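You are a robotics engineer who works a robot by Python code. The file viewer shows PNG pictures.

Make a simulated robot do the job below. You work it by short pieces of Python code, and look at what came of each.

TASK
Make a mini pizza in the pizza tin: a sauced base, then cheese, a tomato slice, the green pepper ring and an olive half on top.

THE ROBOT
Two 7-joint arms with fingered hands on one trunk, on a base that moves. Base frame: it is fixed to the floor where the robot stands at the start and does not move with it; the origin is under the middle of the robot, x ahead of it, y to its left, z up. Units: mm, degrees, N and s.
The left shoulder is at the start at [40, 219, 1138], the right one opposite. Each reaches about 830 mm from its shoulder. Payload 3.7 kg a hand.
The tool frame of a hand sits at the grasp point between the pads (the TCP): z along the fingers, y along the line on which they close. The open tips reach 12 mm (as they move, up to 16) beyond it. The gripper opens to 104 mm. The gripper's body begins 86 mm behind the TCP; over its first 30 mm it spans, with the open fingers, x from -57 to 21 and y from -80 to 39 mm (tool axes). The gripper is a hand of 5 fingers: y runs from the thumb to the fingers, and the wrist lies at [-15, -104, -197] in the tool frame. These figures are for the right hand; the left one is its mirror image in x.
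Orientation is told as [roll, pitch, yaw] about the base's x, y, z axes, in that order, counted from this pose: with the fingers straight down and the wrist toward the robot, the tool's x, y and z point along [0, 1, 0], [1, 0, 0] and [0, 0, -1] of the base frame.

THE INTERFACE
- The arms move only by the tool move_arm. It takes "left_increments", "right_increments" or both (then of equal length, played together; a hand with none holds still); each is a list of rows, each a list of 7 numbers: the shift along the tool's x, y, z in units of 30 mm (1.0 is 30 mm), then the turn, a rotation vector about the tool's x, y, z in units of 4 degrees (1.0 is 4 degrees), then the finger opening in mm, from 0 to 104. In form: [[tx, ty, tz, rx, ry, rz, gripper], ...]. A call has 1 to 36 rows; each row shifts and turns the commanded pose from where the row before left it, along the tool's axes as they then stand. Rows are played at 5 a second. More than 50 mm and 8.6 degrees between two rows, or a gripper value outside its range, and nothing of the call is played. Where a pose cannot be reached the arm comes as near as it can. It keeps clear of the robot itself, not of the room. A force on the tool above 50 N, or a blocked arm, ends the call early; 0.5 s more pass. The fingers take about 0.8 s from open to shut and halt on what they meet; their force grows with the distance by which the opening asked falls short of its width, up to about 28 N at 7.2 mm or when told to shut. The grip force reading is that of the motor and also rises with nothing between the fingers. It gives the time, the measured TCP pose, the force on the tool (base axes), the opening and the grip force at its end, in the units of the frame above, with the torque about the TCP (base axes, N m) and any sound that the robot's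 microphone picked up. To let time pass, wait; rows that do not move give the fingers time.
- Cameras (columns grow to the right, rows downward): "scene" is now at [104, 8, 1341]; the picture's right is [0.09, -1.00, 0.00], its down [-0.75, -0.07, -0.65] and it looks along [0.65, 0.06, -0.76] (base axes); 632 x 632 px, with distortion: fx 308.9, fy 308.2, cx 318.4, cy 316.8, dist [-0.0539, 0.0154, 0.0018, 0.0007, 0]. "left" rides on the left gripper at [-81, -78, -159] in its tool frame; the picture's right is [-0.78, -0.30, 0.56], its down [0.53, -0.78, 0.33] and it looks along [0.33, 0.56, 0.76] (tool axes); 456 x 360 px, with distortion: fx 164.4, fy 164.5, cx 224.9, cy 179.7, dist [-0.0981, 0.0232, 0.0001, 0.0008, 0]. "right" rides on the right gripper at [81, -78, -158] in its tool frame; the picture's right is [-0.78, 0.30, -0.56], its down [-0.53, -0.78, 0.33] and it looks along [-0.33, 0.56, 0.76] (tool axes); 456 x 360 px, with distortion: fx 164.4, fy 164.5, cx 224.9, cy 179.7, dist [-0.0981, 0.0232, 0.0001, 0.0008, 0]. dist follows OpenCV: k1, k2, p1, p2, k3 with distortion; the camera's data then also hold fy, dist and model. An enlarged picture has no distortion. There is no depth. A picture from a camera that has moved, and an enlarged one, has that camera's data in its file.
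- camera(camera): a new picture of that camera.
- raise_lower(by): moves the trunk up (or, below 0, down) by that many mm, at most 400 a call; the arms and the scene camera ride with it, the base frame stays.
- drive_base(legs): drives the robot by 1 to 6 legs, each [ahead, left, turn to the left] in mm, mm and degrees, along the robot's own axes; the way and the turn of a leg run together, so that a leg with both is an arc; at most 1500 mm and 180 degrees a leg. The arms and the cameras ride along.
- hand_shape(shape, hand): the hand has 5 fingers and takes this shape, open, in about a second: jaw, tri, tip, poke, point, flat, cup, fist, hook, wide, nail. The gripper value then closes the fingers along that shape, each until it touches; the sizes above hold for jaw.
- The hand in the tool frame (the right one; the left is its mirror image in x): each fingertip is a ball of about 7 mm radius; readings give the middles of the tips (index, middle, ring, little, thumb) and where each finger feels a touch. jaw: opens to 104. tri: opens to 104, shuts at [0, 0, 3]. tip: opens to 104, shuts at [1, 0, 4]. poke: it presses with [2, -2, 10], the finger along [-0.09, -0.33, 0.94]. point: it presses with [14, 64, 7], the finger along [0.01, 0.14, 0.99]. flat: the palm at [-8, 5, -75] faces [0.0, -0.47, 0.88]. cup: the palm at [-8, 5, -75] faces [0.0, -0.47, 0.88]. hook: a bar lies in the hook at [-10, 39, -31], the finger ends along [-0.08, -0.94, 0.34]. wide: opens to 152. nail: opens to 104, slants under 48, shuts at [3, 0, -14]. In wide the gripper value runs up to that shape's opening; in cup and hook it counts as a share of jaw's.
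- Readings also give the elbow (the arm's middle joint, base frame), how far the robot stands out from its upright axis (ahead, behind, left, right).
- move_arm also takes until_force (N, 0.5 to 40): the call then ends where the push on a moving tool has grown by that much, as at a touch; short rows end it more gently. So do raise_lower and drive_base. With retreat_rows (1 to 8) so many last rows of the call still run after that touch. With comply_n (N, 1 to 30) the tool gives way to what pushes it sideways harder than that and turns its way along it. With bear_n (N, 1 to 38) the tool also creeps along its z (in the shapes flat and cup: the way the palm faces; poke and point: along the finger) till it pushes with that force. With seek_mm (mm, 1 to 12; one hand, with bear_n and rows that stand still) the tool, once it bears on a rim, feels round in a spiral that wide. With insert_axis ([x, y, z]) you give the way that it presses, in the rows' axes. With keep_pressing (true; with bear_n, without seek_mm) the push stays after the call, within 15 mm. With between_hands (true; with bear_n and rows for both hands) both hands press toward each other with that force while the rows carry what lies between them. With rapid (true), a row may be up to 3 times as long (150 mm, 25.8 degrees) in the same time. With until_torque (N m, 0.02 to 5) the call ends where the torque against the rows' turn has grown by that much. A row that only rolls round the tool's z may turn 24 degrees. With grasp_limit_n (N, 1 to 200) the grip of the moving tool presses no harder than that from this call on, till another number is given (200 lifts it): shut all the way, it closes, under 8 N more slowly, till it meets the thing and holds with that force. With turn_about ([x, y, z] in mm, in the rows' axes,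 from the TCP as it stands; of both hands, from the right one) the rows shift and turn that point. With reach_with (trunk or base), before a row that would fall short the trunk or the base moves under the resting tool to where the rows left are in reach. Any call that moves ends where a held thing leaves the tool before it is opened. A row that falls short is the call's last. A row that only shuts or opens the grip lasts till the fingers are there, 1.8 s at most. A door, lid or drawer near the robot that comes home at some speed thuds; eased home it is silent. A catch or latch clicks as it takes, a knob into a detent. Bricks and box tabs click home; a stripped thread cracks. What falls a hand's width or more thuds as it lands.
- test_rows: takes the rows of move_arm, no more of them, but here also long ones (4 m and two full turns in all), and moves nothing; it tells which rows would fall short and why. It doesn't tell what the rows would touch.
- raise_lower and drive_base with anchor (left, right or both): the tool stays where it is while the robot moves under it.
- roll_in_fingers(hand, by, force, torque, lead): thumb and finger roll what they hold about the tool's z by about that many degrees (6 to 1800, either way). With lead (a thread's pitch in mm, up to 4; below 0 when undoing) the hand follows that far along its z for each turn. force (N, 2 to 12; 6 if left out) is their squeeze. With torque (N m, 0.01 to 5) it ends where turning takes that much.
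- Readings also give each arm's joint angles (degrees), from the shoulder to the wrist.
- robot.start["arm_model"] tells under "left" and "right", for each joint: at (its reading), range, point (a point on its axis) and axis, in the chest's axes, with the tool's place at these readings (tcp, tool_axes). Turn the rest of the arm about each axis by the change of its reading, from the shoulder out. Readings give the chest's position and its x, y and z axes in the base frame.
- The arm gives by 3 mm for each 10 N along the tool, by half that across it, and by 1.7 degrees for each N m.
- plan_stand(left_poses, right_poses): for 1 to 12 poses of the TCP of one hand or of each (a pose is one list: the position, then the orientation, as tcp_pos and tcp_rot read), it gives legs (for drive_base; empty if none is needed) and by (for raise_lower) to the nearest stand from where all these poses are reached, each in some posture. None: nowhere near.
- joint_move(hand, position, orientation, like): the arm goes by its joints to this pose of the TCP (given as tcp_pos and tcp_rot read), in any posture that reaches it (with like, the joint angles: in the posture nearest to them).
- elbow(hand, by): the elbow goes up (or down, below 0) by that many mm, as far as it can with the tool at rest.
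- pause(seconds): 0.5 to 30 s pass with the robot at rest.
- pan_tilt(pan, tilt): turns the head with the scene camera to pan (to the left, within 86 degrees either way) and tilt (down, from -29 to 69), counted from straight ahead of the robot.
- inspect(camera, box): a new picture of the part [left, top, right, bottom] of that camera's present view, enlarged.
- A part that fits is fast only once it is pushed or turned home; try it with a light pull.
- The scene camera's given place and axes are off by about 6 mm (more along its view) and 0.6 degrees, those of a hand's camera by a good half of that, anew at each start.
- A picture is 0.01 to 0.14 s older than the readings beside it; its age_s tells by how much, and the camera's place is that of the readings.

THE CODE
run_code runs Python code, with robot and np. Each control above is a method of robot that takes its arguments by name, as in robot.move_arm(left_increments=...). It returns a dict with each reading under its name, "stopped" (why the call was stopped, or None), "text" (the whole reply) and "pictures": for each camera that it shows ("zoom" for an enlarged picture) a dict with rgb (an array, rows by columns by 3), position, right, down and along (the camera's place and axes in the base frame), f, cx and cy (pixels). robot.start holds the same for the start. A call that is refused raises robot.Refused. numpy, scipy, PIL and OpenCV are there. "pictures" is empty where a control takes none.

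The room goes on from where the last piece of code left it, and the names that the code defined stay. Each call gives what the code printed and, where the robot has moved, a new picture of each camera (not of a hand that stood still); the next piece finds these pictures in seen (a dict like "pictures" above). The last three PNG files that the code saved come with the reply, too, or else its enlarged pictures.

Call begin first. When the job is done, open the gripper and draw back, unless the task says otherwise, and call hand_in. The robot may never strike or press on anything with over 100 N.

Request:
begin()

```text
The code runs in /workdir/runs/start0.
time: 0.0
left_tcp_pos: [488.7, 212.8, 1072.8]
left_tcp_rot: [-0.1, 0.1, 0.0]
left_force: [-0.4, 0.2, 0.6]
left_moment: [0.0, -0.01, -0.01]
left_gripper_width: 103.5
left_grip_force: 0.1
left_shape: jaw
left_fingertips: [[-5.5, 57.8, 3.2], [10.8, 59.4, 3.4], [28.3, 60.2, -0.2], [42.9, 57.4, -19.2], [0.4, -58.9, 2.5]]
left_joint angles: [75.4, 44.5, -43.4, 113.6, 59.7, -106.9, 49.6]
left_elbow: [272.5, 432.3, 1092.7]
right_tcp_pos: [447.0, -125.9, 1098.7]
right_tcp_rot: [0.0, 0.1, 0.0]
right_force: [0.5, 0.0, -0.4]
right_moment: [0.0, 0.02, -0.01]
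right_gripper_width: 103.7
right_grip_force: 0.1
right_shape: jaw
right_fingertips: [[5.7, 57.6, 2.8], [-11.2, 58.9, 3.6], [-28.5, 59.1, 0.0], [-43.8, 56.6, -18.7], [0.6, -59.3, 2.1]]
right_joint angles: [124.1, 42.4, -97.2, 118.2, 83.7, -83.0, 76.3]
right_elbow: [247.4, -420.3, 1277.5]
trunk travel left (down, up): [-375.0, 96.0]
robot x, y, heading: [-1.3, 2.0, 0.2]
stands out: [566.0, 359.0, 510.0, 484.0]
chest position: [2.6, -0.5, 1136.8]
chest axes: [[1.0, 0.0, -0.002], [0.0, 1.0, -0.0003], [0.002, 0.0003, 1.0]]
head pan, tilt: [5.4, 49.1]
at 0 s; pictures: scene, right, left
```

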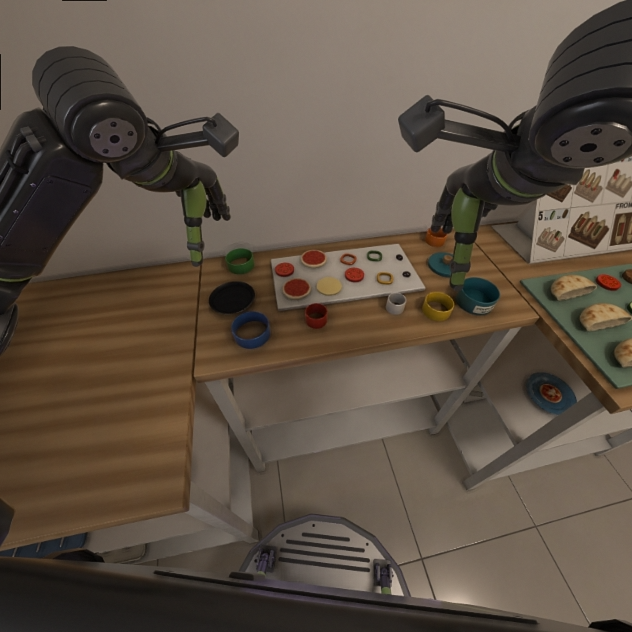

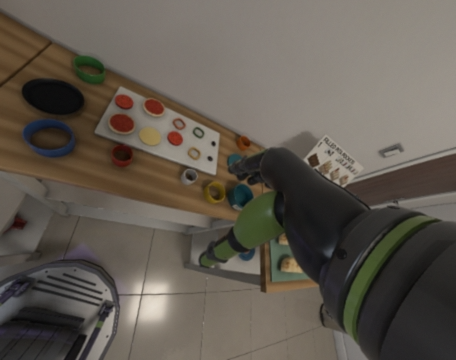

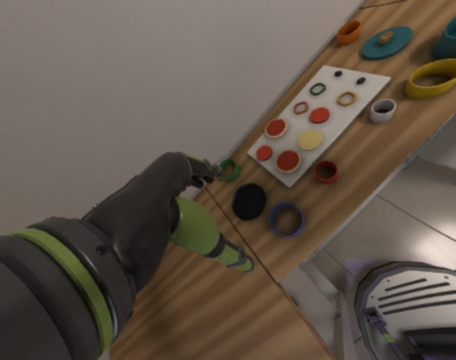

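```python
import os
print(os.getcwd())
r=robot.inspect(camera="scene",box=[195,225,345,375])
r2=robot.inspect(camera="scene",box=[310,215,440,345])
r3=robot.inspect(camera="scene",box=[400,205,540,345])
print(r['text'])
print({k:v for k,v in r['pictures']['zoom'].items() if k!='rgb'}, r['pictures']['zoom']['rgb'].shape)
print({k:v for k,v in robot.start['pictures']['scene'].items() if k!='rgb'})
print(robot.start.keys())
```

```text
/workdir/runs/start0
4.15 times; it has an f, cx and cy of its own
{'position': array([ 104.,    8., 1341.]), 'right': array([ 9.370e-02, -9.956e-01,  1.000e-04]), 'down': array([-0.7539, -0.071 , -0.6532]), 'along': array([ 0.6503,  0.0611, -0.7572]), 'f': 1281.8, 'cx': 520.5, 'cy': 387.9, 'age_s': 0.068} (632, 632, 3)
{'position': array([ 104.,    8., 1341.]), 'right': array([ 9.370e-02, -9.956e-01,  1.000e-04]), 'down': array([-0.7539, -0.071 , -0.6532]), 'along': array([ 0.6503,  0.0611, -0.7572]), 'f': 308.9, 'cx': 318.4, 'cy': 316.8, 'fy': 308.2, 'dist': array([-0.0539,  0.0154,  0.0018,  0.0007,  0.    ]), 'model': 'radial', 'age_s': 0.068}
dict_keys(['stopped', 'text', 'time', 'left_tcp_pos', 'left_tcp_rot', 'left_force', 'left_moment', 'left_gripper_width', 'left_grip_force', 'left_shape', 'left_fingertips', 'left_joint angles', 'left_elbow', 'right_tcp_pos', 'right_tcp_rot', 'right_force', 'right_moment', 'right_gripper_width', 'right_grip_force', 'right_shape', 'right_fingertips', 'right_joint angles', 'right_elbow', 'trunk travel left (down, up)', 'robot x, y, heading', 'stands out', 'chest position', 'chest axes', 'head pan, tilt', 'pictures', 'arm_model'])
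at 0 s; pictures: 002_zoom.png, 003_zoom.png, 004_zoom.png
```

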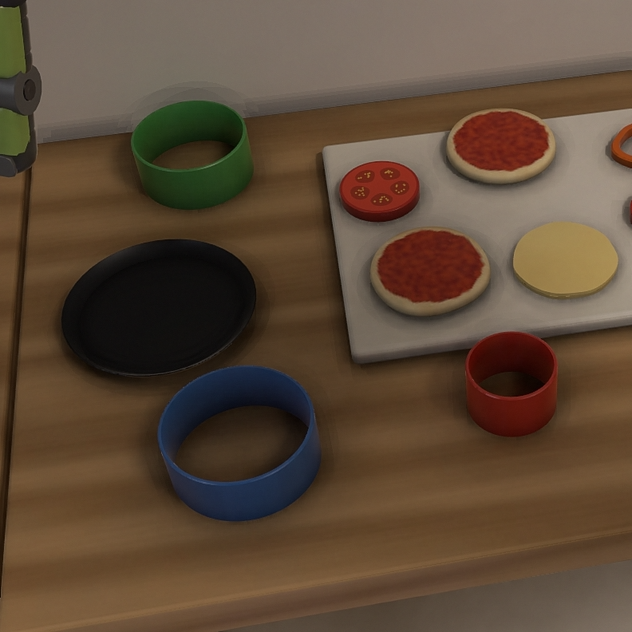

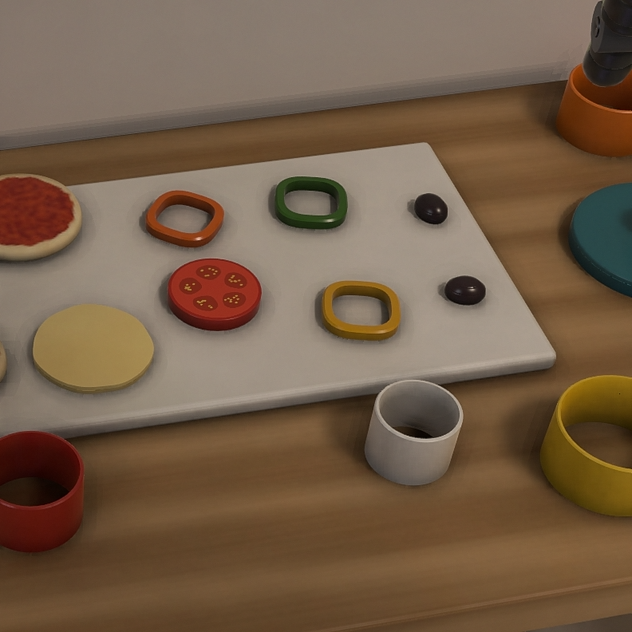

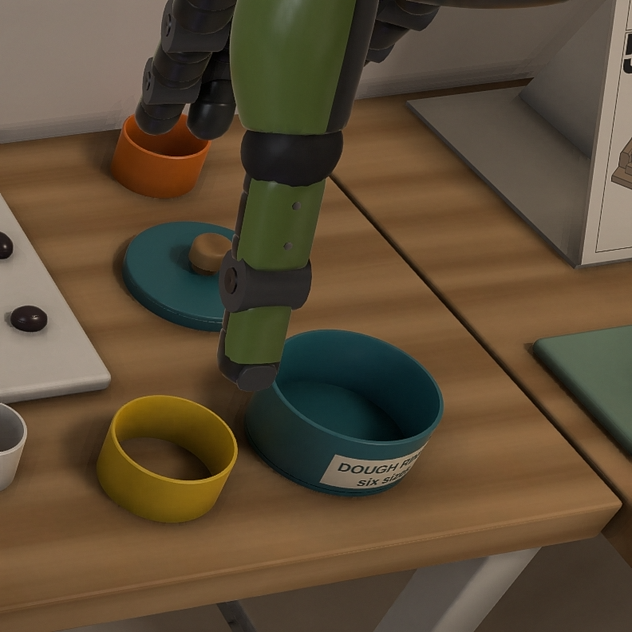

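```python
import cv2
from PIL import Image
from scipy.spatial.transform import Rotation as Rot
np.set_printoptions(precision=1,suppress=True,linewidth=160)
def K_of(p):
    return np.array([[p['f'],0,p['cx']],[0,p.get('fy',p['f']),p['cy']],[0,0,1.]])
def ray(p,u,v):
    d=np.array(p.get('dist',np.zeros(5)),float)
    x,y=cv2.undistortPointsIter(np.array([[[u,v]]],float),K_of(p),d,None,None,(3,100,1e-9))[0,0]
    r=x*np.array(p['right'])+y*np.array(p['down'])+np.array(p['along'])
    return np.array(p['position'],float),r/np.linalg.norm(r)
def onz(p,u,v,z):
    o,r=ray(p,u,v); return o+r*(z-o[2])/r[2]
def proj(p,X):
    X=np.atleast_2d(np.array(X,float))-np.array(p['position'])
    M=np.array([p['right'],p['down'],p['along']])
    c=X@M.T
    out,_=cv2.projectPoints(c,np.zeros(3),np.zeros(3),K_of(p),np.array(p.get('dist',np.zeros(5)),float))
    return out[:,0,:]
def tri(obs):
    A=np.zeros((3,3));b=np.zeros(3)
    rs=[ray(*o) for o in obs]
    for o,r in rs:
        P=np.eye(3)-np.outer(r,r);A+=P;b+=P@o
    X=np.linalg.solve(A,b)
    return X,[float(np.linalg.norm(np.cross(X-o,r))) for o,r in rs]
S0=robot.start['pictures']
Z1=r['pictures']['zoom'];Z2=r2['pictures']['zoom'];Z3=r3['pictures']['zoom']
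a=robot.inspect(camera="right",box=[10,50,130,170]);ZR1=a['pictures']['zoom']
a=robot.inspect(camera="right",box=[110,80,230,200]);ZR2=a['pictures']['zoom']
a=robot.inspect(camera="left",box=[220,55,400,245]);ZL1=a['pictures']['zoom']
print(ZR1['rgb'].shape,ZL1['rgb'].shape)
```

```text
(360, 456, 3) (360, 456, 3)
at 0 s; pictures: 005_zoom.png, 006_zoom.png, 007_zoom.png
```

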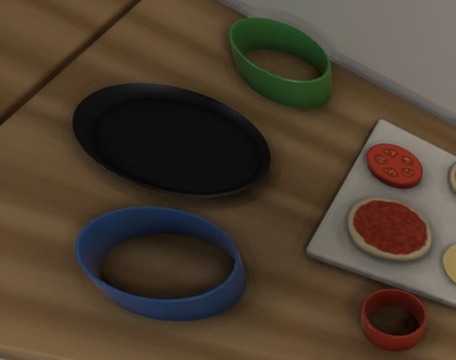

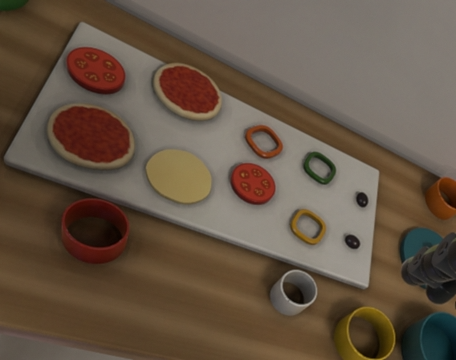

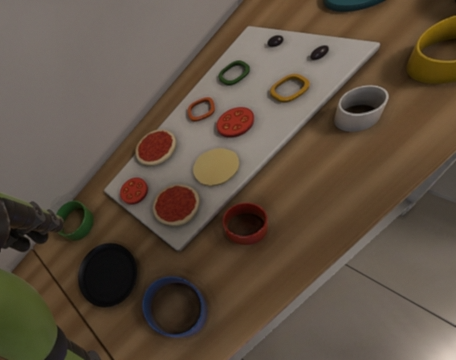

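```python
P={
'base1':[(Z1,430,266),(ZR2,90,133),(ZL1,176,203)],
'base2':[(Z1,501,142),(ZR2,187,89),(ZL1,155,146)],
'cheese':[(Z1,565,258),(ZR2,179,175),(ZL1,217,165)],
'tom1':[(Z1,379,186),(ZR2,96,67),(ZL1,134,189)],
'tom2':[(Z2,215,289),(ZR2,253,181),(ZL1,235,120)],
'green':[(Z2,311,199),(ZR2,319,166),(ZL1,234,71)],
'ol1':[(Z2,431,207),(ZR2,362,199),(ZL1,275,41)],
'ol2':[(Z2,465,289),(ZR2,352,241),(ZL1,319,52)],
'cBL':[(Z1,323,148),(ZR2,82,22),(ZL1,104,191)],
'cFL':[(Z1,353,357),(ZR2,5,158),(ZL1,179,249)],
'cFR':[(Z2,555,354),(ZR2,368,285),(ZL1,380,43)],
'cBR':[(Z2,428,143),(ZR2,379,170),(ZL1,248,27)],
'tin':[(Z1,159,307),(ZR1,171,139),(ZL1,108,274)],
'blue':[(Z1,238,426),(ZR1,160,254),(ZL1,174,305)],
'redring':[(Z1,512,364),(ZR2,94,223),(ZL1,245,218)],
'greenring':[(Z1,189,135),(ZR1,280,50)],
}
for k,o in P.items():
    X,e=tri(o);print(k,X,np.round(e,1), tri(o[1:])[0] if len(o)>2 else '')
print(robot.start['arm_model'])
```

```text
base1 [646.  115.7 816.8] [3.7 3.1 0.7] [642.7 116.3 823.8]
base2 [769.   87.5 813.2] [4.5 3.2 1.5] [765.   89.3 818.7]
cheese [667.7  36.6 809.8] [3.2 3.1 0.7] [663.5  38.1 818. ]
tom1 [717.3 157.9 814. ] [3.2 2.5 0.8] [714.6 158.3 818.7]
tom2 [719.4 -25.2 808.7] [3.9 3.7 0.8] [713.7 -22.1 817.5]
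green [805.2 -78.9 806.8] [4.3 4.1 1.5] [797.  -74.2 816.4]
ol1 [ 811.3 -149.8  800.2] [3.4 3.4 0.6] [ 804.  -144.6  808.2]
ol2 [ 739.9 -163.   801.2] [3.1 3.4 1.1] [ 733.5 -157.5  810.1]
cBL [768.7 207.  797.9] [4.1 1.8 3.2] [771.7 210.5 794.3]
cFL [585.7 150.9 799.4] [2.4 2.8 0.4] [583.  150.1 807.4]
cFR [ 698.9 -208.4  795.6] [2.6 3.4 0.9] [ 692.8 -201.8  805.6]
cBR [ 887.4 -155.1  790.9] [4.1 4.1 0. ] [ 877.4 -148.9  800.6]
tin [602.4 266.8 812.8] [3.3 2.8 1.1] [599.3 264.2 821.4]
blue [508.4 194.7 826.9] [2.7 3.  0.4] [506.7 192.9 835.7]
redring [565.9  58.6 824.9] [3.1 3.  1.2] [563.5  59.7 832.5]
greenring [730.6 277.8 835. ] [2.1 2.1] 
{'left': {'at': [75.38, 44.54, -43.38, 113.55, 59.66, -106.87, 49.62], 'range': [[-66.0, 170.0], [-23.0, 147.0], [-147.0, 147.0], [2.0, 144.0], [-164.0, 164.0], [-115.0, 115.0], [-172.0, 172.0]], 'point': [[37.7, 150.3, 0.7], [37.7, 218.8, 0.7], [103.4, 285.6, -16.2], [269.6, 431.5, -44.2], [317.3, 372.2, 14.0], [380.7, 227.0, 134.5], [414.0, 227.0, 90.7]], 'axis': [[0.0, -1.0, -0.0003], [0.2504, -0.0003, 0.9681], [-0.6901, -0.7014, 0.1783], [0.3216, -0.5179, -0.7927], [-0.3187, 0.7292, -0.6056], [-0.607, -0.6477, -0.4604], [-0.6042, -0.0002, 0.7968]], 'slides': [False, False, False, False, False, False, False], 'tcp': [485.8, 212.0, -62.4], 'tool_axes': [[0.0, 1.0, 0.0002], [1.0, 0.0, 0.003], [0.003, 0.0002, -1.0]]}, 'right': {'at': [124.13, 42.44, -97.2, 118.24, 83.72, -82.97, 76.33], 'range': [[-66.0, 170.0], [-23.0, 147.0], [-147.0, 147.0], [2.0, 144.0], [-164.0, 164.0], [-115.0, 115.0], [-172.0, 172.0]], 'point': [[37.7, -150.9, 0.6], [37.7, -219.5, 0.6], [95.8, -283.7, 40.1], [243.7, -418.9, 137.7], [284.8, -333.5, 151.8], [336.8, -141.5, 160.6], [370.0, -141.5, 116.8]], 'axis': [[0.0, -1.0, -0.0003], [0.5627, 0.0002, -0.8267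], [0.6101, -0.675, 0.415], [-0.4883, 0.0922, 0.8678], [0.261, 0.9643, 0.0444], [0.7743, -0.2367, 0.5869], [0.6041, 0.0001, -0.7969]], 'slides': [False, False, False, False, False, False, False], 'tcp': [441.8, -126.5, -36.3], 'tool_axes': [[0.0001, 1.0, 0.0003], [1.0, -0.0001, 0.0029], [0.0029, 0.0003, -1.0]]}}
at 0 s; pictures: none, as the robot has not moved
```

```python
s=S0['scene']
for n,(u,v) in dict(tFL=(195,377),tFR=(541,318),tBL=(202,259),tBR=(490,226),lcorner=(189,505),ledge=(0,548),rcorner=(617,405),rc2=(632,402)).items():
    print(n,onz(s,u,v,797))
for n,(u,v) in dict(legL=(259,470),legR=(436,433),legLL=(245,540),legRR=(468,488)).items():
    print(n,onz(s,u,v,0))
for z in (200,250,300,350): print('basefront',onz(s,320,516,z),onz(s,410,595,z),onz(s,240,572,z))
print(robot.plan_stand(left_poses=[[602,266,830,0,0,18],[646,116,815,0,0,18],[800,-77,815,0,0,0],[735,-160,815,0,0,0]]))
print(robot.plan_stand(right_poses=[[602,266,830,0,0,18],[646,116,815,0,0,18],[800,-77,815,0,0,18],[735,-160,815,0,0,18]]))
a=robot.inspect(camera="scene",box=[262,240,342,320])
a=robot.inspect(camera="scene",box=[335,235,420,320])
a=robot.inspect(camera="scene",box=[195,262,275,342])
```

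```text
tFL [388.9 283.7 797. ]
tFR [ 618.  -474.8  797. ]
tBL [755.  397.9 797. ]
tBR [1007.5 -459.5  797. ]
lcorner [168.9 215.5 797. ]
ledge [ 86.3 472.1 797. ]
rcorner [ 402.7 -541.4  797. ]
rc2 [ 411.8 -574.9  797. ]
legL [416.2 279.1   0. ]
legR [ 635.7 -458.     0. ]
legLL [177.9 279.6   0. ]
legRR [ 423.7 -553.5    0. ]
basefront [253.2  17.1 200. ] [  83.9 -250.9  200. ] [ 89.2 235.3 200. ]
basefront [246.6  16.7 250. ] [  84.8 -239.5  250. ] [ 89.9 225.3 250. ]
basefront [240.1  16.3 300. ] [  85.7 -228.2  300. ] [ 90.5 215.4 300. ]
basefront [233.6  15.9 350. ] [  86.6 -216.8  350. ] [ 91.2 205.4 350. ]
{'stopped': None, 'text': 'legs: [[225.0, -75.0, 0.0]]\nby: 0.0', 'legs': [[225.0, -75.0, 0.0]], 'by': 0.0, 'pictures': {}}
{'stopped': None, 'text': 'legs: [[225.0, -75.0, 0.0], [0.0, 0.0, 30.0]]\nby: 0.0', 'legs': [[225.0, -75.0, 0.0], [0.0, 0.0, 30.0]], 'by': 0.0, 'pictures': {}}
at 0 s; pictures: scene, 010_zoom.png, 011_zoom.png, 012_zoom.png
```

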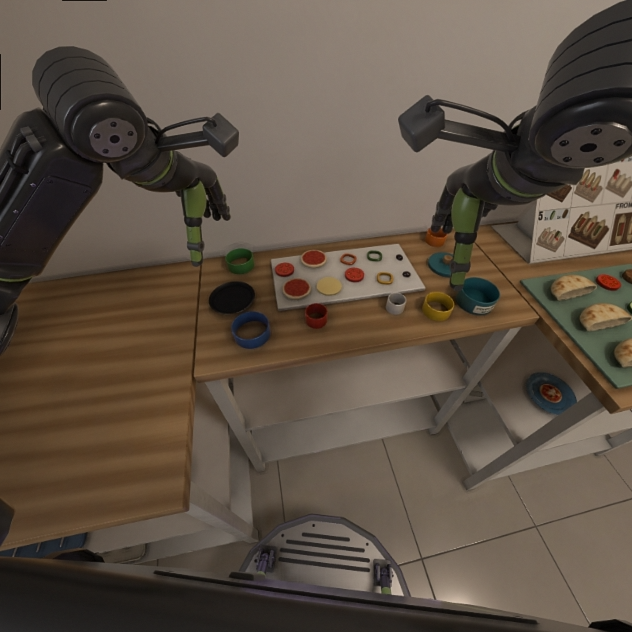

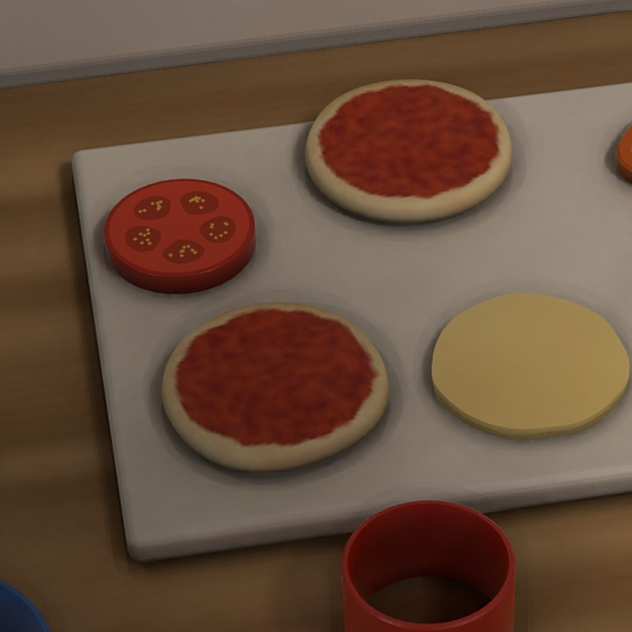

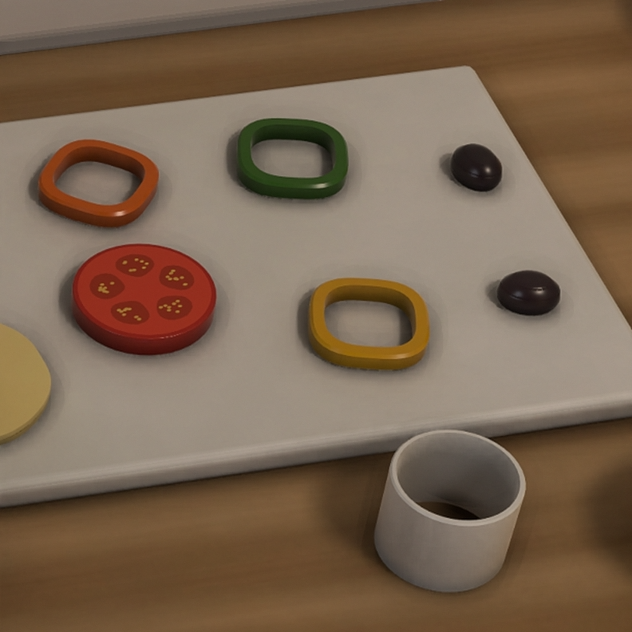

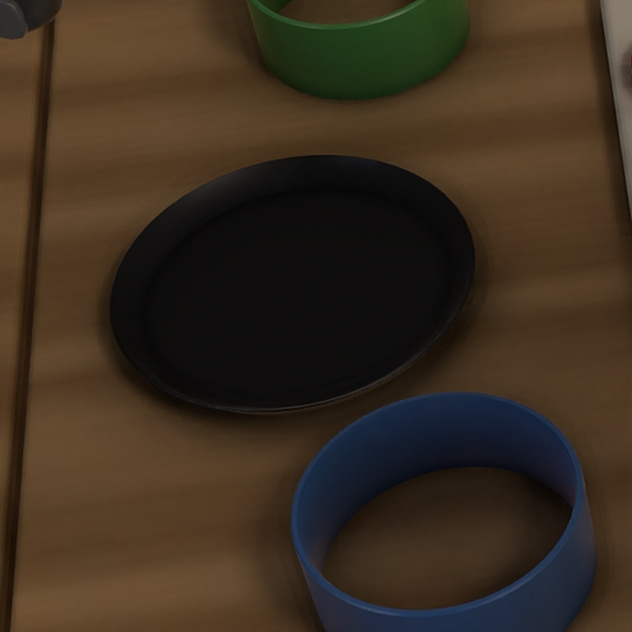

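```python
def save(p,name): Image.fromarray(p['rgb']).save(name)
robot.pan_tilt(pan=-60,tilt=60); a=robot.camera(camera='scene'); save(a['pictures']['scene'],'lookR.png')
robot.pan_tilt(pan=60,tilt=60); a=robot.camera(camera='scene'); save(a['pictures']['scene'],'lookL.png')
robot.pan_tilt(pan=0,tilt=55)
```

```text
at 6 s; pictures: scene, lookR.png, lookL.png
```

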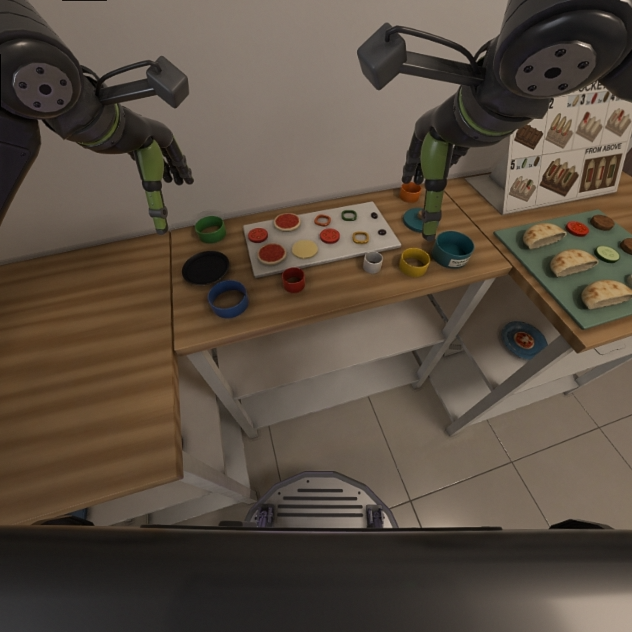

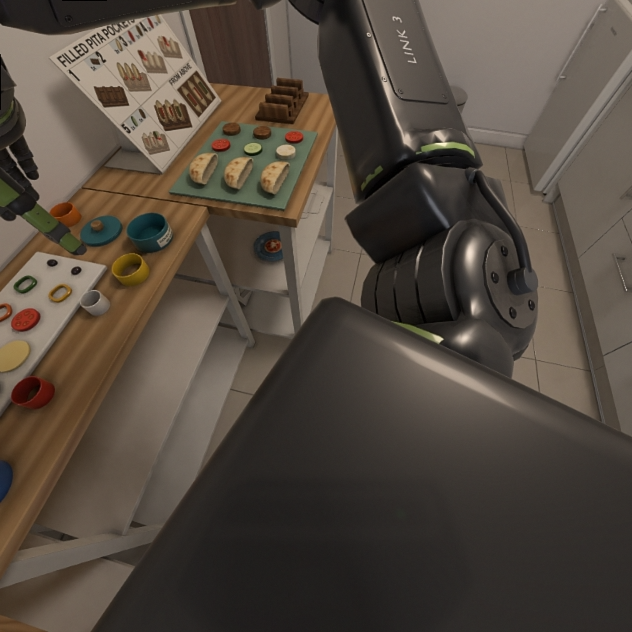

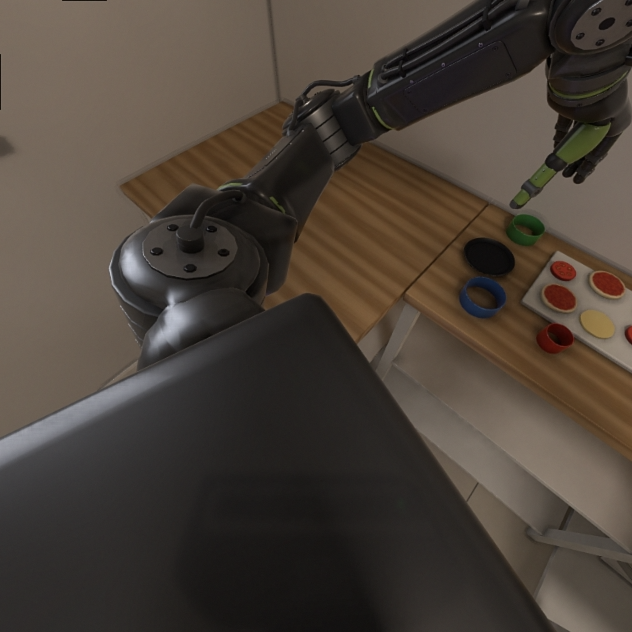

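```python
a=robot.drive_base(legs=[[50,-175,0],[0,0,17]])
print(a['stopped'],a['robot x, y, heading'])
if not a['stopped']:
    a=robot.drive_base(legs=[[120,0,0]])
print(a['text'])
```

```text
None [51.7, -177.1, 17.0]
time: 10.3
left_tcp_pos: [573.1, 205.8, 1071.6]
left_tcp_rot: [0.0, 0.4, 17.0]
left_force: [0.0, 1.1, -0.1]
left_moment: [0.0, -0.01, 0.0]
left_gripper_width: 103.6
left_grip_force: 0.0
left_shape: jaw
left_fingertips: [[-5.5, 57.8, 3.2], [10.8, 59.4, 3.4], [28.3, 60.2, -0.2], [42.9, 57.4, -19.2], [0.4, -58.9, 2.5]]
left_joint angles: [75.4, 44.5, -43.4, 113.3, 59.7, -106.8, 49.5]
left_elbow: [299.0, 352.4, 1093.5]
right_tcp_pos: [630.5, -130.1, 1096.8]
right_tcp_rot: [0.1, 0.3, 17.1]
right_force: [-0.5, -1.4, 0.0]
right_moment: [-0.01, 0.0, -0.01]
right_gripper_width: 104.0
right_grip_force: 0.1
right_shape: jaw
right_fingertips: [[5.7, 57.6, 2.8], [-11.2, 58.9, 3.6], [-28.5, 59.1, 0.0], [-43.8, 56.6, -18.7], [0.6, -59.3, 2.1]]
right_joint angles: [124.0, 42.3, -97.2, 118.1, 83.8, -83.0, 76.2]
right_elbow: [527.2, -468.8, 1274.3]
trunk travel left (down, up): [-375.0, 96.0]
robot x, y, heading: [166.8, -141.4, 16.8]
stands out: [568.0, 358.0, 510.0, 483.0]
chest position: [167.8, -140.1, 1138.1]
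chest axes: [[0.956, 0.2933, -0.0034], [-0.2933, 0.956, -0.0003], [0.0032, 0.0012, 1.0]]
head pan, tilt: [0.1, 55.1]
at 10 s; pictures: scene, right, left
```

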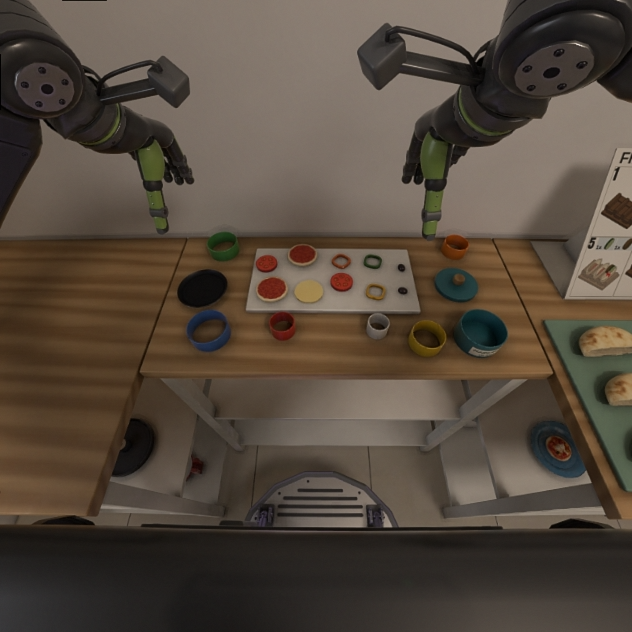

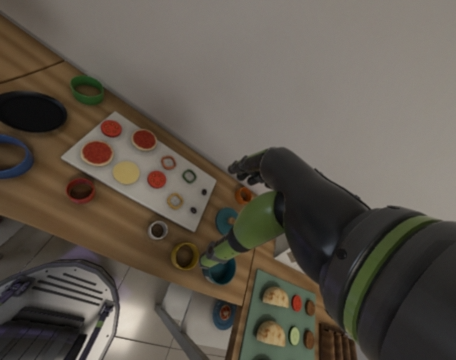

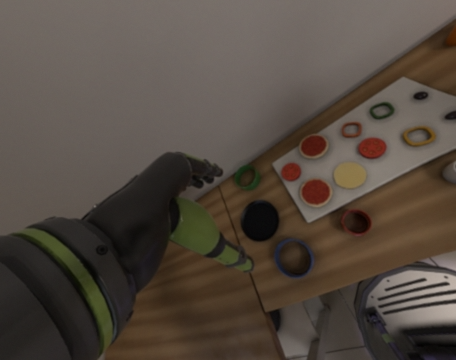

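```python
S1=dict(seen)
R0=np.array([[0,1,0],[1,0,0],[0,0,-1.]]).T
def Rof(rpy): return Rot.from_euler('xyz',rpy,degrees=True).as_matrix()@R0
def rpy_of(R): return Rot.from_matrix(R@R0.T).as_euler('xyz',degrees=True)
ST={'s':a}
def upd(a):
    if 'left_tcp_pos' in a: ST['s']=a
    return a
def pose(h):
    s=ST['s']; return np.array(s[h+'_tcp_pos'],float),Rof(s[h+'_tcp_rot'])
GR={'left':104,'right':104}
def brief(a,h='left'):
    print('t',a['time'],'stop',a['stopped'],'pos',a[h+'_tcp_pos'],'rot',a[h+'_tcp_rot'],'F',a[h+'_force'],'w',a[h+'_gripper_width'],'gf',a[h+'_grip_force'], {k:v for k,v in a.items() if ('touch' in k or 'sound' in k or 'mean' in k)})
def rows_to(h,pos,rpy=None,g=None,step=25,astep=6,start=None,n=None):
    p,R=start if start is not None else pose(h)
    R1=R if rpy is None else Rof(rpy)
    pos=np.array(pos,float)
    rv=Rot.from_matrix(R.T@R1).as_rotvec()
    if n is None: n=int(max(1,np.ceil(np.linalg.norm(pos-p)/step),np.ceil(np.degrees(np.linalg.norm(rv))/astep)))
    g=GR[h] if g is None else g
    rows=[];Rc=R.copy();d=(pos-p)/n
    for i in range(n):
        rows.append(list(Rc.T@d/30)+list(np.degrees(rv)/n/4)+[g])
        Rc=Rc@Rot.from_rotvec(rv/n).as_matrix()
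    return [[float(x) for x in r] for r in rows]
def play(h,rows,quiet=False,**kw):
    for i in range(0,len(rows),36):
        a=upd(robot.move_arm(**{h+'_increments':rows[i:i+36]},**kw))
        if a['stopped']: break
    GR[h]=rows[-1][6]
    if not quiet: brief(a,h)
    return a
def go(h,pos,rpy=None,g=None,step=25,astep=6,quiet=False,**kw):
    return play(h,rows_to(h,pos,rpy,g,step,astep),quiet=quiet,**kw)
def grip(h,g,n=1,**kw):
    return play(h,[[0,0,0,0,0,0,g]]*n,**kw)
for sh in ['jaw','tri','tip','nail']:
    a=upd(robot.hand_shape(shape=sh,hand='left'))
    print(sh,a['left_gripper_width'],a['left_fingertips'])
    for g in ([84,66,48,30,15] if sh!='nail' else [84,70,60,54,48,40,30,22,15,5]):
        a=grip('left',g,quiet=True);print('  ',g,a['left_gripper_width'],a['left_fingertips'])
print(a.keys())
```

```text
jaw 103.6 [[-5.5, 57.8, 3.2], [10.8, 59.4, 3.4], [28.3, 60.2, -0.2], [42.9, 57.4, -19.2], [0.4, -58.9, 2.5]]
   84 83.3 [[-5.3, 49.5, 4.2], [11.8, 49.0, 4.2], [27.1, 50.1, -0.5], [42.7, 49.5, -15.9], [-0.4, -50.0, 3.0]]
   66 65.6 [[-5.6, 39.5, 3.8], [11.0, 39.4, 4.5], [26.5, 41.6, -1.1], [41.9, 42.8, -12.2], [-1.4, -40.1, 4.0]]
   48 48.0 [[-6.1, 29.6, 3.8], [10.7, 29.9, 3.3], [27.8, 30.6, 0.4], [42.6, 33.5, -12.3], [-0.2, -31.1, 2.9]]
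   30 30.6 [[-6.2, 21.1, 2.5], [11.1, 22.6, 4.1], [26.8, 23.4, 0.4], [42.8, 24.7, -11.8], [0.3, -21.2, 1.4]]
   15 16.2 [[-6.0, 11.9, 2.4], [10.5, 12.0, 3.1], [27.4, 15.2, -0.3], [41.5, 17.3, -12.3], [-1.1, -7.6, 0.7]]
tri 96.2 [[-8.1, 56.5, 4.3], [9.2, 58.2, 3.9], [24.3, -8.3, -53.3], [35.8, -9.7, -56.1], [0.1, -58.3, 2.2]]
   84 82.3 [[-8.2, 49.2, 4.2], [8.7, 48.4, 4.2], [25.0, -7.6, -54.2], [36.9, -7.8, -62.4], [0.4, -49.4, 3.3]]
   66 65.4 [[-7.8, 39.9, 3.4], [9.3, 40.1, 4.3], [25.0, -7.6, -54.2], [36.9, -7.8, -62.4], [-0.3, -39.5, 2.8]]
   48 44.5 [[-7.6, 28.9, 4.4], [8.6, 29.2, 2.1], [25.5, -7.2, -56.9], [36.9, -7.8, -62.4], [-0.6, -28.3, 3.1]]
   30 29.2 [[-8.2, 21.8, 3.7], [8.6, 21.8, 3.7], [25.5, -7.2, -56.9], [36.2, -7.9, -62.6], [0.7, -21.7, 3.0]]
   15 13.1 [[-6.9, 14.3, 5.0], [9.5, 13.7, 4.6], [25.3, -7.0, -54.4], [36.8, -8.4, -63.0], [-0.4, -13.9, 3.2]]
tip 92.6 [[-0.8, 57.2, 2.5], [9.7, -5.1, -42.7], [25.3, -7.0, -54.4], [36.7, -7.5, -61.1], [0.1, -58.7, 2.0]]
   84 85.2 [[0.3, 47.4, 3.6], [9.0, -4.2, -46.3], [25.3, -7.0, -54.4], [37.4, -8.3, -62.6], [-0.3, -49.5, 2.8]]
   66 67.1 [[-0.2, 39.4, 3.8], [9.0, -4.2, -46.3], [25.3, -7.0, -54.4], [37.4, -8.3, -62.6], [-0.5, -41.2, 2.9]]
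   48 47.3 [[0.6, 30.2, 3.4], [9.0, -4.2, -46.3], [25.3, -7.0, -54.4], [37.4, -8.3, -62.6], [-0.4, -32.1, 3.5]]
   30 27.2 [[-0.9, 18.5, 3.4], [9.6, -3.9, -48.4], [25.2, -6.9, -55.9], [35.7, -8.0, -62.2], [0.5, -20.2, 2.6]]
   15 16.0 [[-0.6, 11.1, 2.7], [9.6, -3.9, -48.4], [25.2, -6.9, -55.9], [35.9, -8.3, -63.1], [-1.1, -11.4, 1.9]]
nail 96.4 [[0.1, 56.3, 3.4], [8.5, -3.6, -47.2], [25.2, -6.9, -55.9], [37.2, -8.0, -62.0], [0.2, -57.6, 2.3]]
   84 83.3 [[-0.6, 49.1, 3.5], [8.5, -3.6, -47.2], [25.2, -6.9, -55.9], [37.2, -8.0, -62.0], [0.0, -49.8, 2.8]]
   70 70.5 [[-0.1, 39.8, 2.6], [9.0, -3.7, -47.9], [25.2, -6.9, -55.9], [36.3, -8.0, -63.2], [0.4, -39.8, 3.3]]
   60 60.2 [[0.5, 37.2, -5.4], [9.0, -3.7, -47.9], [25.1, -6.8, -54.4], [36.3, -7.8, -62.1], [1.3, -36.7, -4.7]]
   54 54.0 [[0.0, 32.8, -8.6], [9.0, -3.7, -47.9], [24.7, -7.7, -55.5], [35.9, -7.6, -63.2], [-0.3, -33.0, -8.9]]
   48 44.9 [[-1.0, 31.0, -13.3], [7.9, -3.2, -47.5], [24.7, -7.7, -55.5], [35.4, -9.3, -62.6], [-1.3, -31.3, -13.8]]
   40 41.1 [[-1.7, 28.2, -14.1], [7.9, -3.2, -47.5], [25.6, -6.8, -55.1], [36.6, -8.4, -62.3], [-2.0, -28.0, -14.4]]
   30 29.7 [[-2.1, 21.6, -13.7], [7.9, -3.2, -47.5], [25.1, -6.2, -56.4], [36.6, -8.4, -62.3], [-2.0, -23.4, -14.5]]
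   22 22.2 [[-3.3, 18.3, -14.2], [7.9, -3.2, -47.5], [24.8, -6.8, -55.0], [36.6, -8.4, -62.3], [-1.5, -19.0, -14.2]]
   15 15.4 [[-3.2, 15.3, -13.9], [8.9, -4.3, -48.0], [24.8, -6.8, -55.0], [36.6, -8.4, -62.3], [-1.7, -14.7, -14.7]]
   5 5.0 [[-3.9, 9.3, -13.2], [8.9, -4.2, -46.7], [24.8, -6.8, -55.0], [36.4, -8.3, -61.7], [-2.3, -11.8, -14.7]]
dict_keys(['stopped', 'text', 'time', 'left_tcp_pos', 'left_tcp_rot', 'left_force', 'left_mean force', 'left_moment', 'left_gripper_width', 'left_grip_force', 'left_shape', 'left_fingertips', 'left_joint angles', 'left_elbow', 'right_tcp_pos', 'right_tcp_rot', 'right_force', 'right_mean force', 'right_moment', 'right_gripper_width', 'right_grip_force', 'right_shape', 'right_fingertips', 'right_joint angles', 'right_elbow', "left joints allow a turn about the tool's z of", 'trunk travel left (down, up)', 'robot x, y, heading', 'stands out', 'chest position', 'chest axes', 'head pan, tilt', 'pictures'])
at 45 s; pictures: scene, left
```

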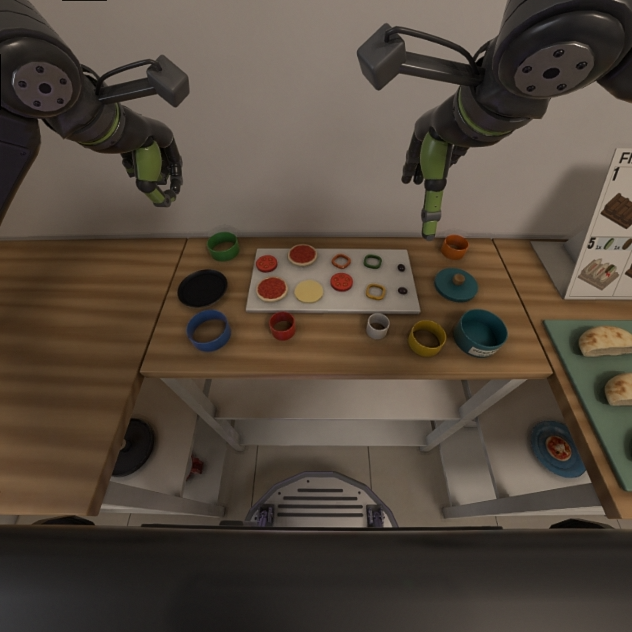

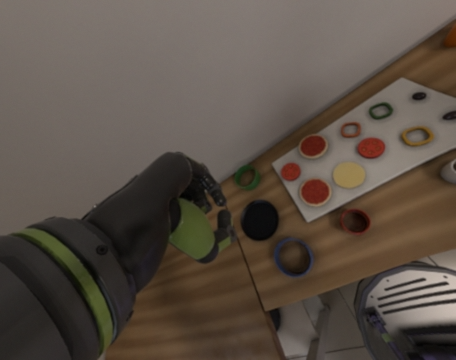

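```python
a=grip('left',48)
a=robot.inspect(camera="scene",box=[115,140,220,245])
a=robot.inspect(camera="scene",box=[240,232,345,337]);ZA=a['pictures']['zoom']
a=robot.inspect(camera="scene",box=[320,225,425,330]);ZB=a['pictures']['zoom']
```

```text
t 46.3 stop None pos [570.5, 204.0, 1073.8] rot [0.0, 0.1, 17.1] F [-0.7, -0.4, 0.4] w 48.6 gf 0.0 {'left_mean force': [0.1, -0.12, 0.06], 'right_mean force': [0.33, -0.06, -0.27]}
at 46 s; pictures: scene, left, 054_zoom.png, 055_zoom.png, 056_zoom.png
```

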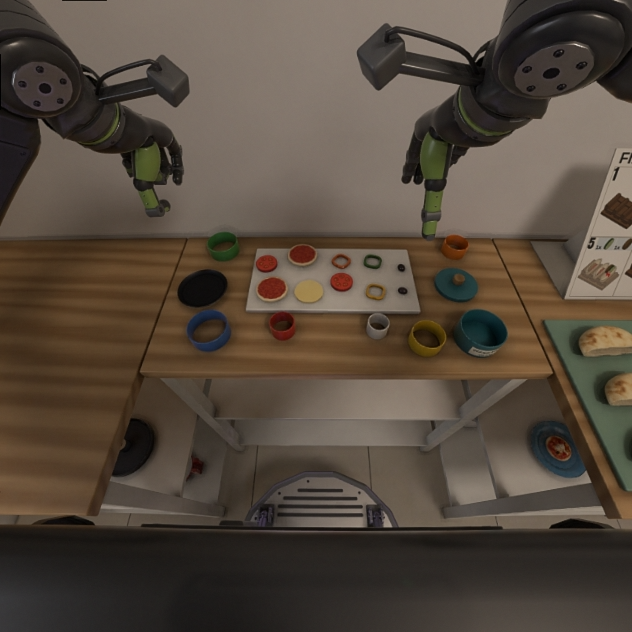

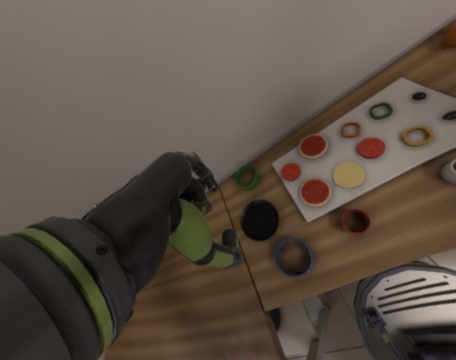

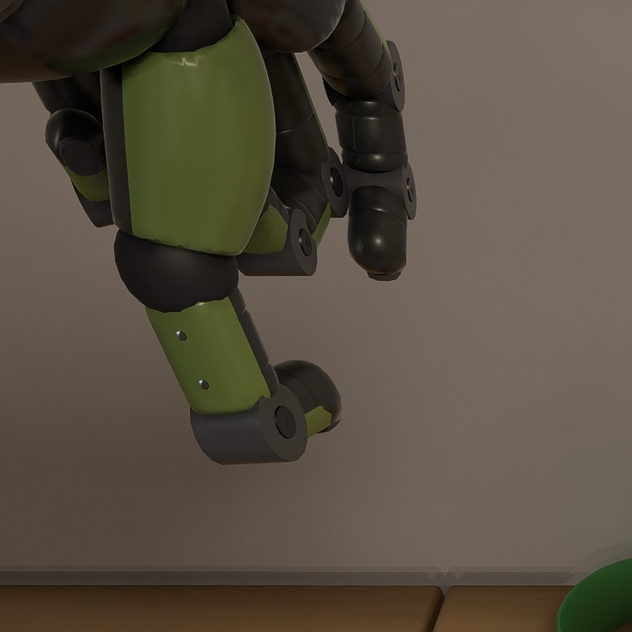

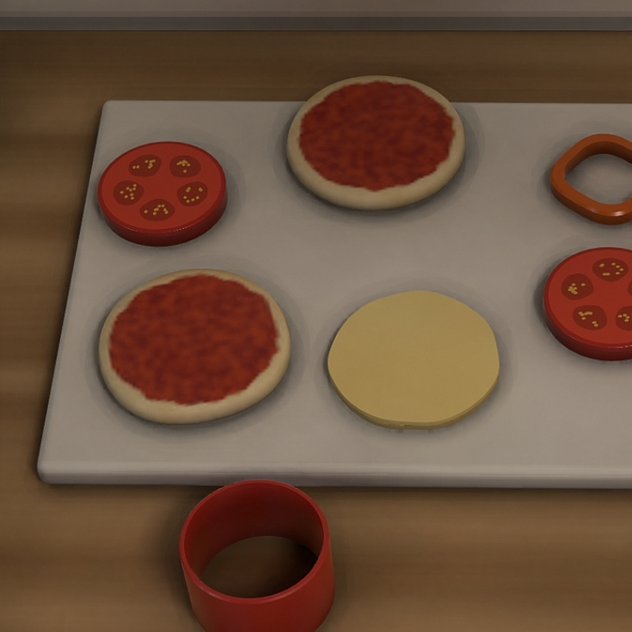

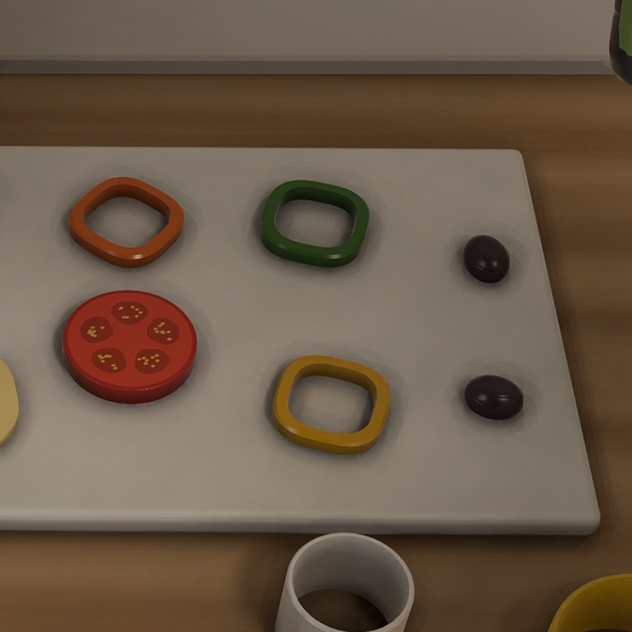

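```python
def size(p,l,r,t,b,z):
    L,R_,T,B=[onz(p,*q,z) for q in (l,r,t,b)]
    return (L+R_+T+B)/4,round(np.linalg.norm(L-R_),1),round(np.linalg.norm(T-B),1)
print('base1',size(ZA,(98,348),(291,342),(200,269),(185,422),811))
print('base2',size(ZA,(287,143),(465,141),(378,75),(375,208),811))
print('cheese',size(ZA,(328,360),(499,358),(418,291),(410,424),809))
print('tom1',size(ZA,(98,188),(227,184),(167,142),(157,232),814))
print('tom2',size(ZB,(63,340),(197,340),(131,291),(129,390),814))
print('green',size(ZB,(261,220),(370,220),(316,180),(315,259),812))
print('ol1',size(ZB,(464,259),(510,259),(485,235),(487,283),810))
print('ol2',size(ZB,(465,397),(524,397),(493,375),(494,419),810))
for n,o in dict(cBL=[(Z1,323,148),(ZA,105,101)],cFL=[(Z1,353,355),(ZA,39,468)],cFR=[(Z2,555,354),(ZB,598,517)],cBR=[(Z2,428,143),(ZB,520,151)],cheese=[(Z1,565,258),(ZA,414,358)],tom2=[(Z2,215,289),(ZB,130,340)]).items(): print(n,tri(o))
a=upd(robot.hand_shape(shape='tri',hand='left'))
a=go('left',[640,130,930],[0,0,17],g=90)
print(a['text'])
```

```text
base1 (array([646.5, 114.2, 811. ]), np.float64(71.0), np.float64(73.3))
base2 (array([766.9,  84.1, 811. ]), np.float64(71.5), np.float64(75.7))
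cheese (array([666. ,  35.2, 809. ]), np.float64(62.9), np.float64(63.4))
tom1 (array([715.5, 155. , 814. ]), np.float64(50.4), np.float64(48.9))
tom2 (array([711.5, -27.7, 814. ]), np.float64(50.2), np.float64(49.2))
green (array([796. , -81.6, 812. ]), np.float64(43.1), np.float64(43.9))
ol1 (array([ 796.6, -149.5,  810. ]), np.float64(18.0), np.float64(25.9))
ol2 (array([ 727.5, -162.4,  810. ]), np.float64(21.8), np.float64(21.2))
cBL (array([762.1, 201.2, 803.9]), [0.636294840901742, 0.63629484090183])
cFL (array([583. , 148.8, 802. ]), [0.42856863768472164, 0.4285686376847715])
cFR (array([ 687.1, -206.4,  805.2]), [0.35392178999643076, 0.3539217899961502])
cBR (array([ 865.7, -154.3,  805.7]), [0.40039989172203444, 0.4003998917219226])
cheese (array([663.1,  34. , 812. ]), [0.25981305779803376, 0.25981305779801783])
tom2 (array([710. , -28.1, 815.2]), [0.29952893403793984, 0.29952893403777864])
t 49.5 stop None pos [639.4, 129.6, 928.0] rot [0.0, 0.2, 16.9] F [-0.7, -0.2, 0.0] w 91.6 gf 0.0 {}
time: 49.5
left_tcp_pos: [639.4, 129.6, 928.0]
left_tcp_rot: [0.0, 0.2, 16.9]
left_force: [-0.7, -0.2, 0.0]
left_moment: [0.04, -0.01, -0.01]
left_gripper_width: 91.6
left_grip_force: 0.0
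left_shape: tri
left_fingertips: [[-7.9, 52.2, 4.1], [9.2, 51.3, 3.7], [24.8, -6.8, -55.0], [37.6, -8.2, -61.8], [0.7, -52.6, 3.8]]
left_joint angles: [65.4, 33.4, -60.5, 106.8, 40.8, -91.9, 58.7]
left_elbow: [333.4, 310.0, 1034.3]
right_tcp_pos: [629.5, -131.4, 1098.2]
right_tcp_rot: [0.0, 0.0, 17.0]
right_force: [0.7, -0.4, 0.4]
right_moment: [0.04, 0.02, -0.02]
right_gripper_width: 104.0
right_grip_force: 0.1
right_shape: jaw
right_fingertips: [[5.7, 57.6, 2.8], [-11.2, 58.9, 3.6], [-28.5, 59.1, 0.0], [-43.8, 56.6, -18.7], [0.6, -59.3, 2.1]]
right_joint angles: [124.0, 42.3, -97.3, 118.2, 83.6, -82.9, 76.4]
right_elbow: [522.6, -469.1, 1277.4]
left joints allow a turn about the tool's z of: [160.0, -140.0]
trunk travel left (down, up): [-375.0, 96.0]
robot x, y, heading: [166.8, -141.4, 16.8]
stands out: [608.0, 359.0, 452.0, 484.0]
chest position: [166.1, -140.4, 1139.1]
chest axes: [[0.956, 0.2933, -0.0023], [-0.2933, 0.956, 0.0003], [0.0023, 0.0004, 1.0]]
head pan, tilt: [0.1, 55.1]
at 49 s; pictures: scene, left
```

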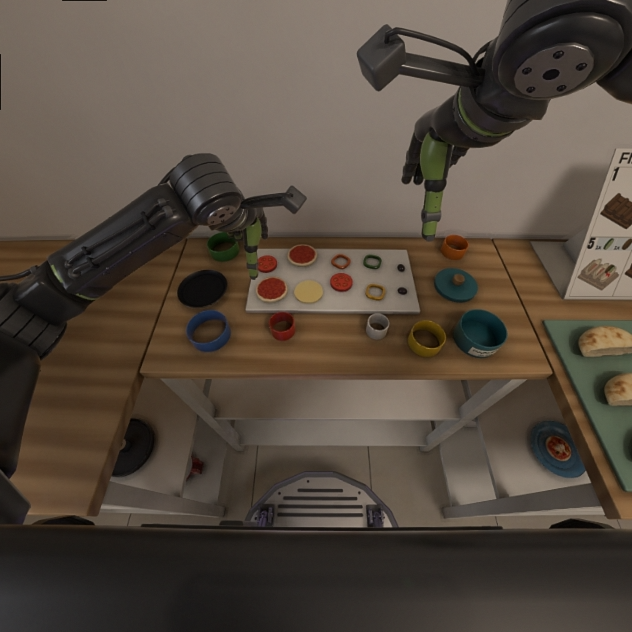

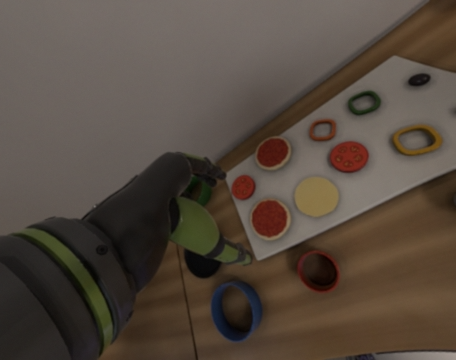

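```python
a=robot.inspect(camera="left",box=[222,130,362,245]);LA=a['pictures']['zoom'];save(LA,'LA.png')
a=upd(robot.hand_shape(shape='tip',hand='left'))
a=go('left',[665,-55,900],[0,0,10],g=4)
a=go('left',[665,-55,850],[0,0,10],g=4)
print(a['left_fingertips'])
a=robot.inspect(camera="left",box=[160,110,350,260]);LB=a['pictures']['zoom'];save(LB,'LB.png')
```

```text
t 53.4 stop None pos [665.9, -52.6, 900.2] rot [0.1, -0.1, 10.3] F [-0.2, 0.2, 0.6] w 19.0 gf 0.1 {}
t 54.6 stop None pos [664.3, -56.0, 850.4] rot [-0.2, 0.0, 9.8] F [0.3, 0.3, 0.3] w 5.6 gf 0.1 {}
[[-0.3, 8.3, 4.2], [9.0, -3.1, -46.7], [24.8, -6.8, -55.0], [37.6, -8.2, -61.8], [0.0, -9.4, 3.0]]
at 55 s; pictures: scene, left, LA.png, LB.png
```

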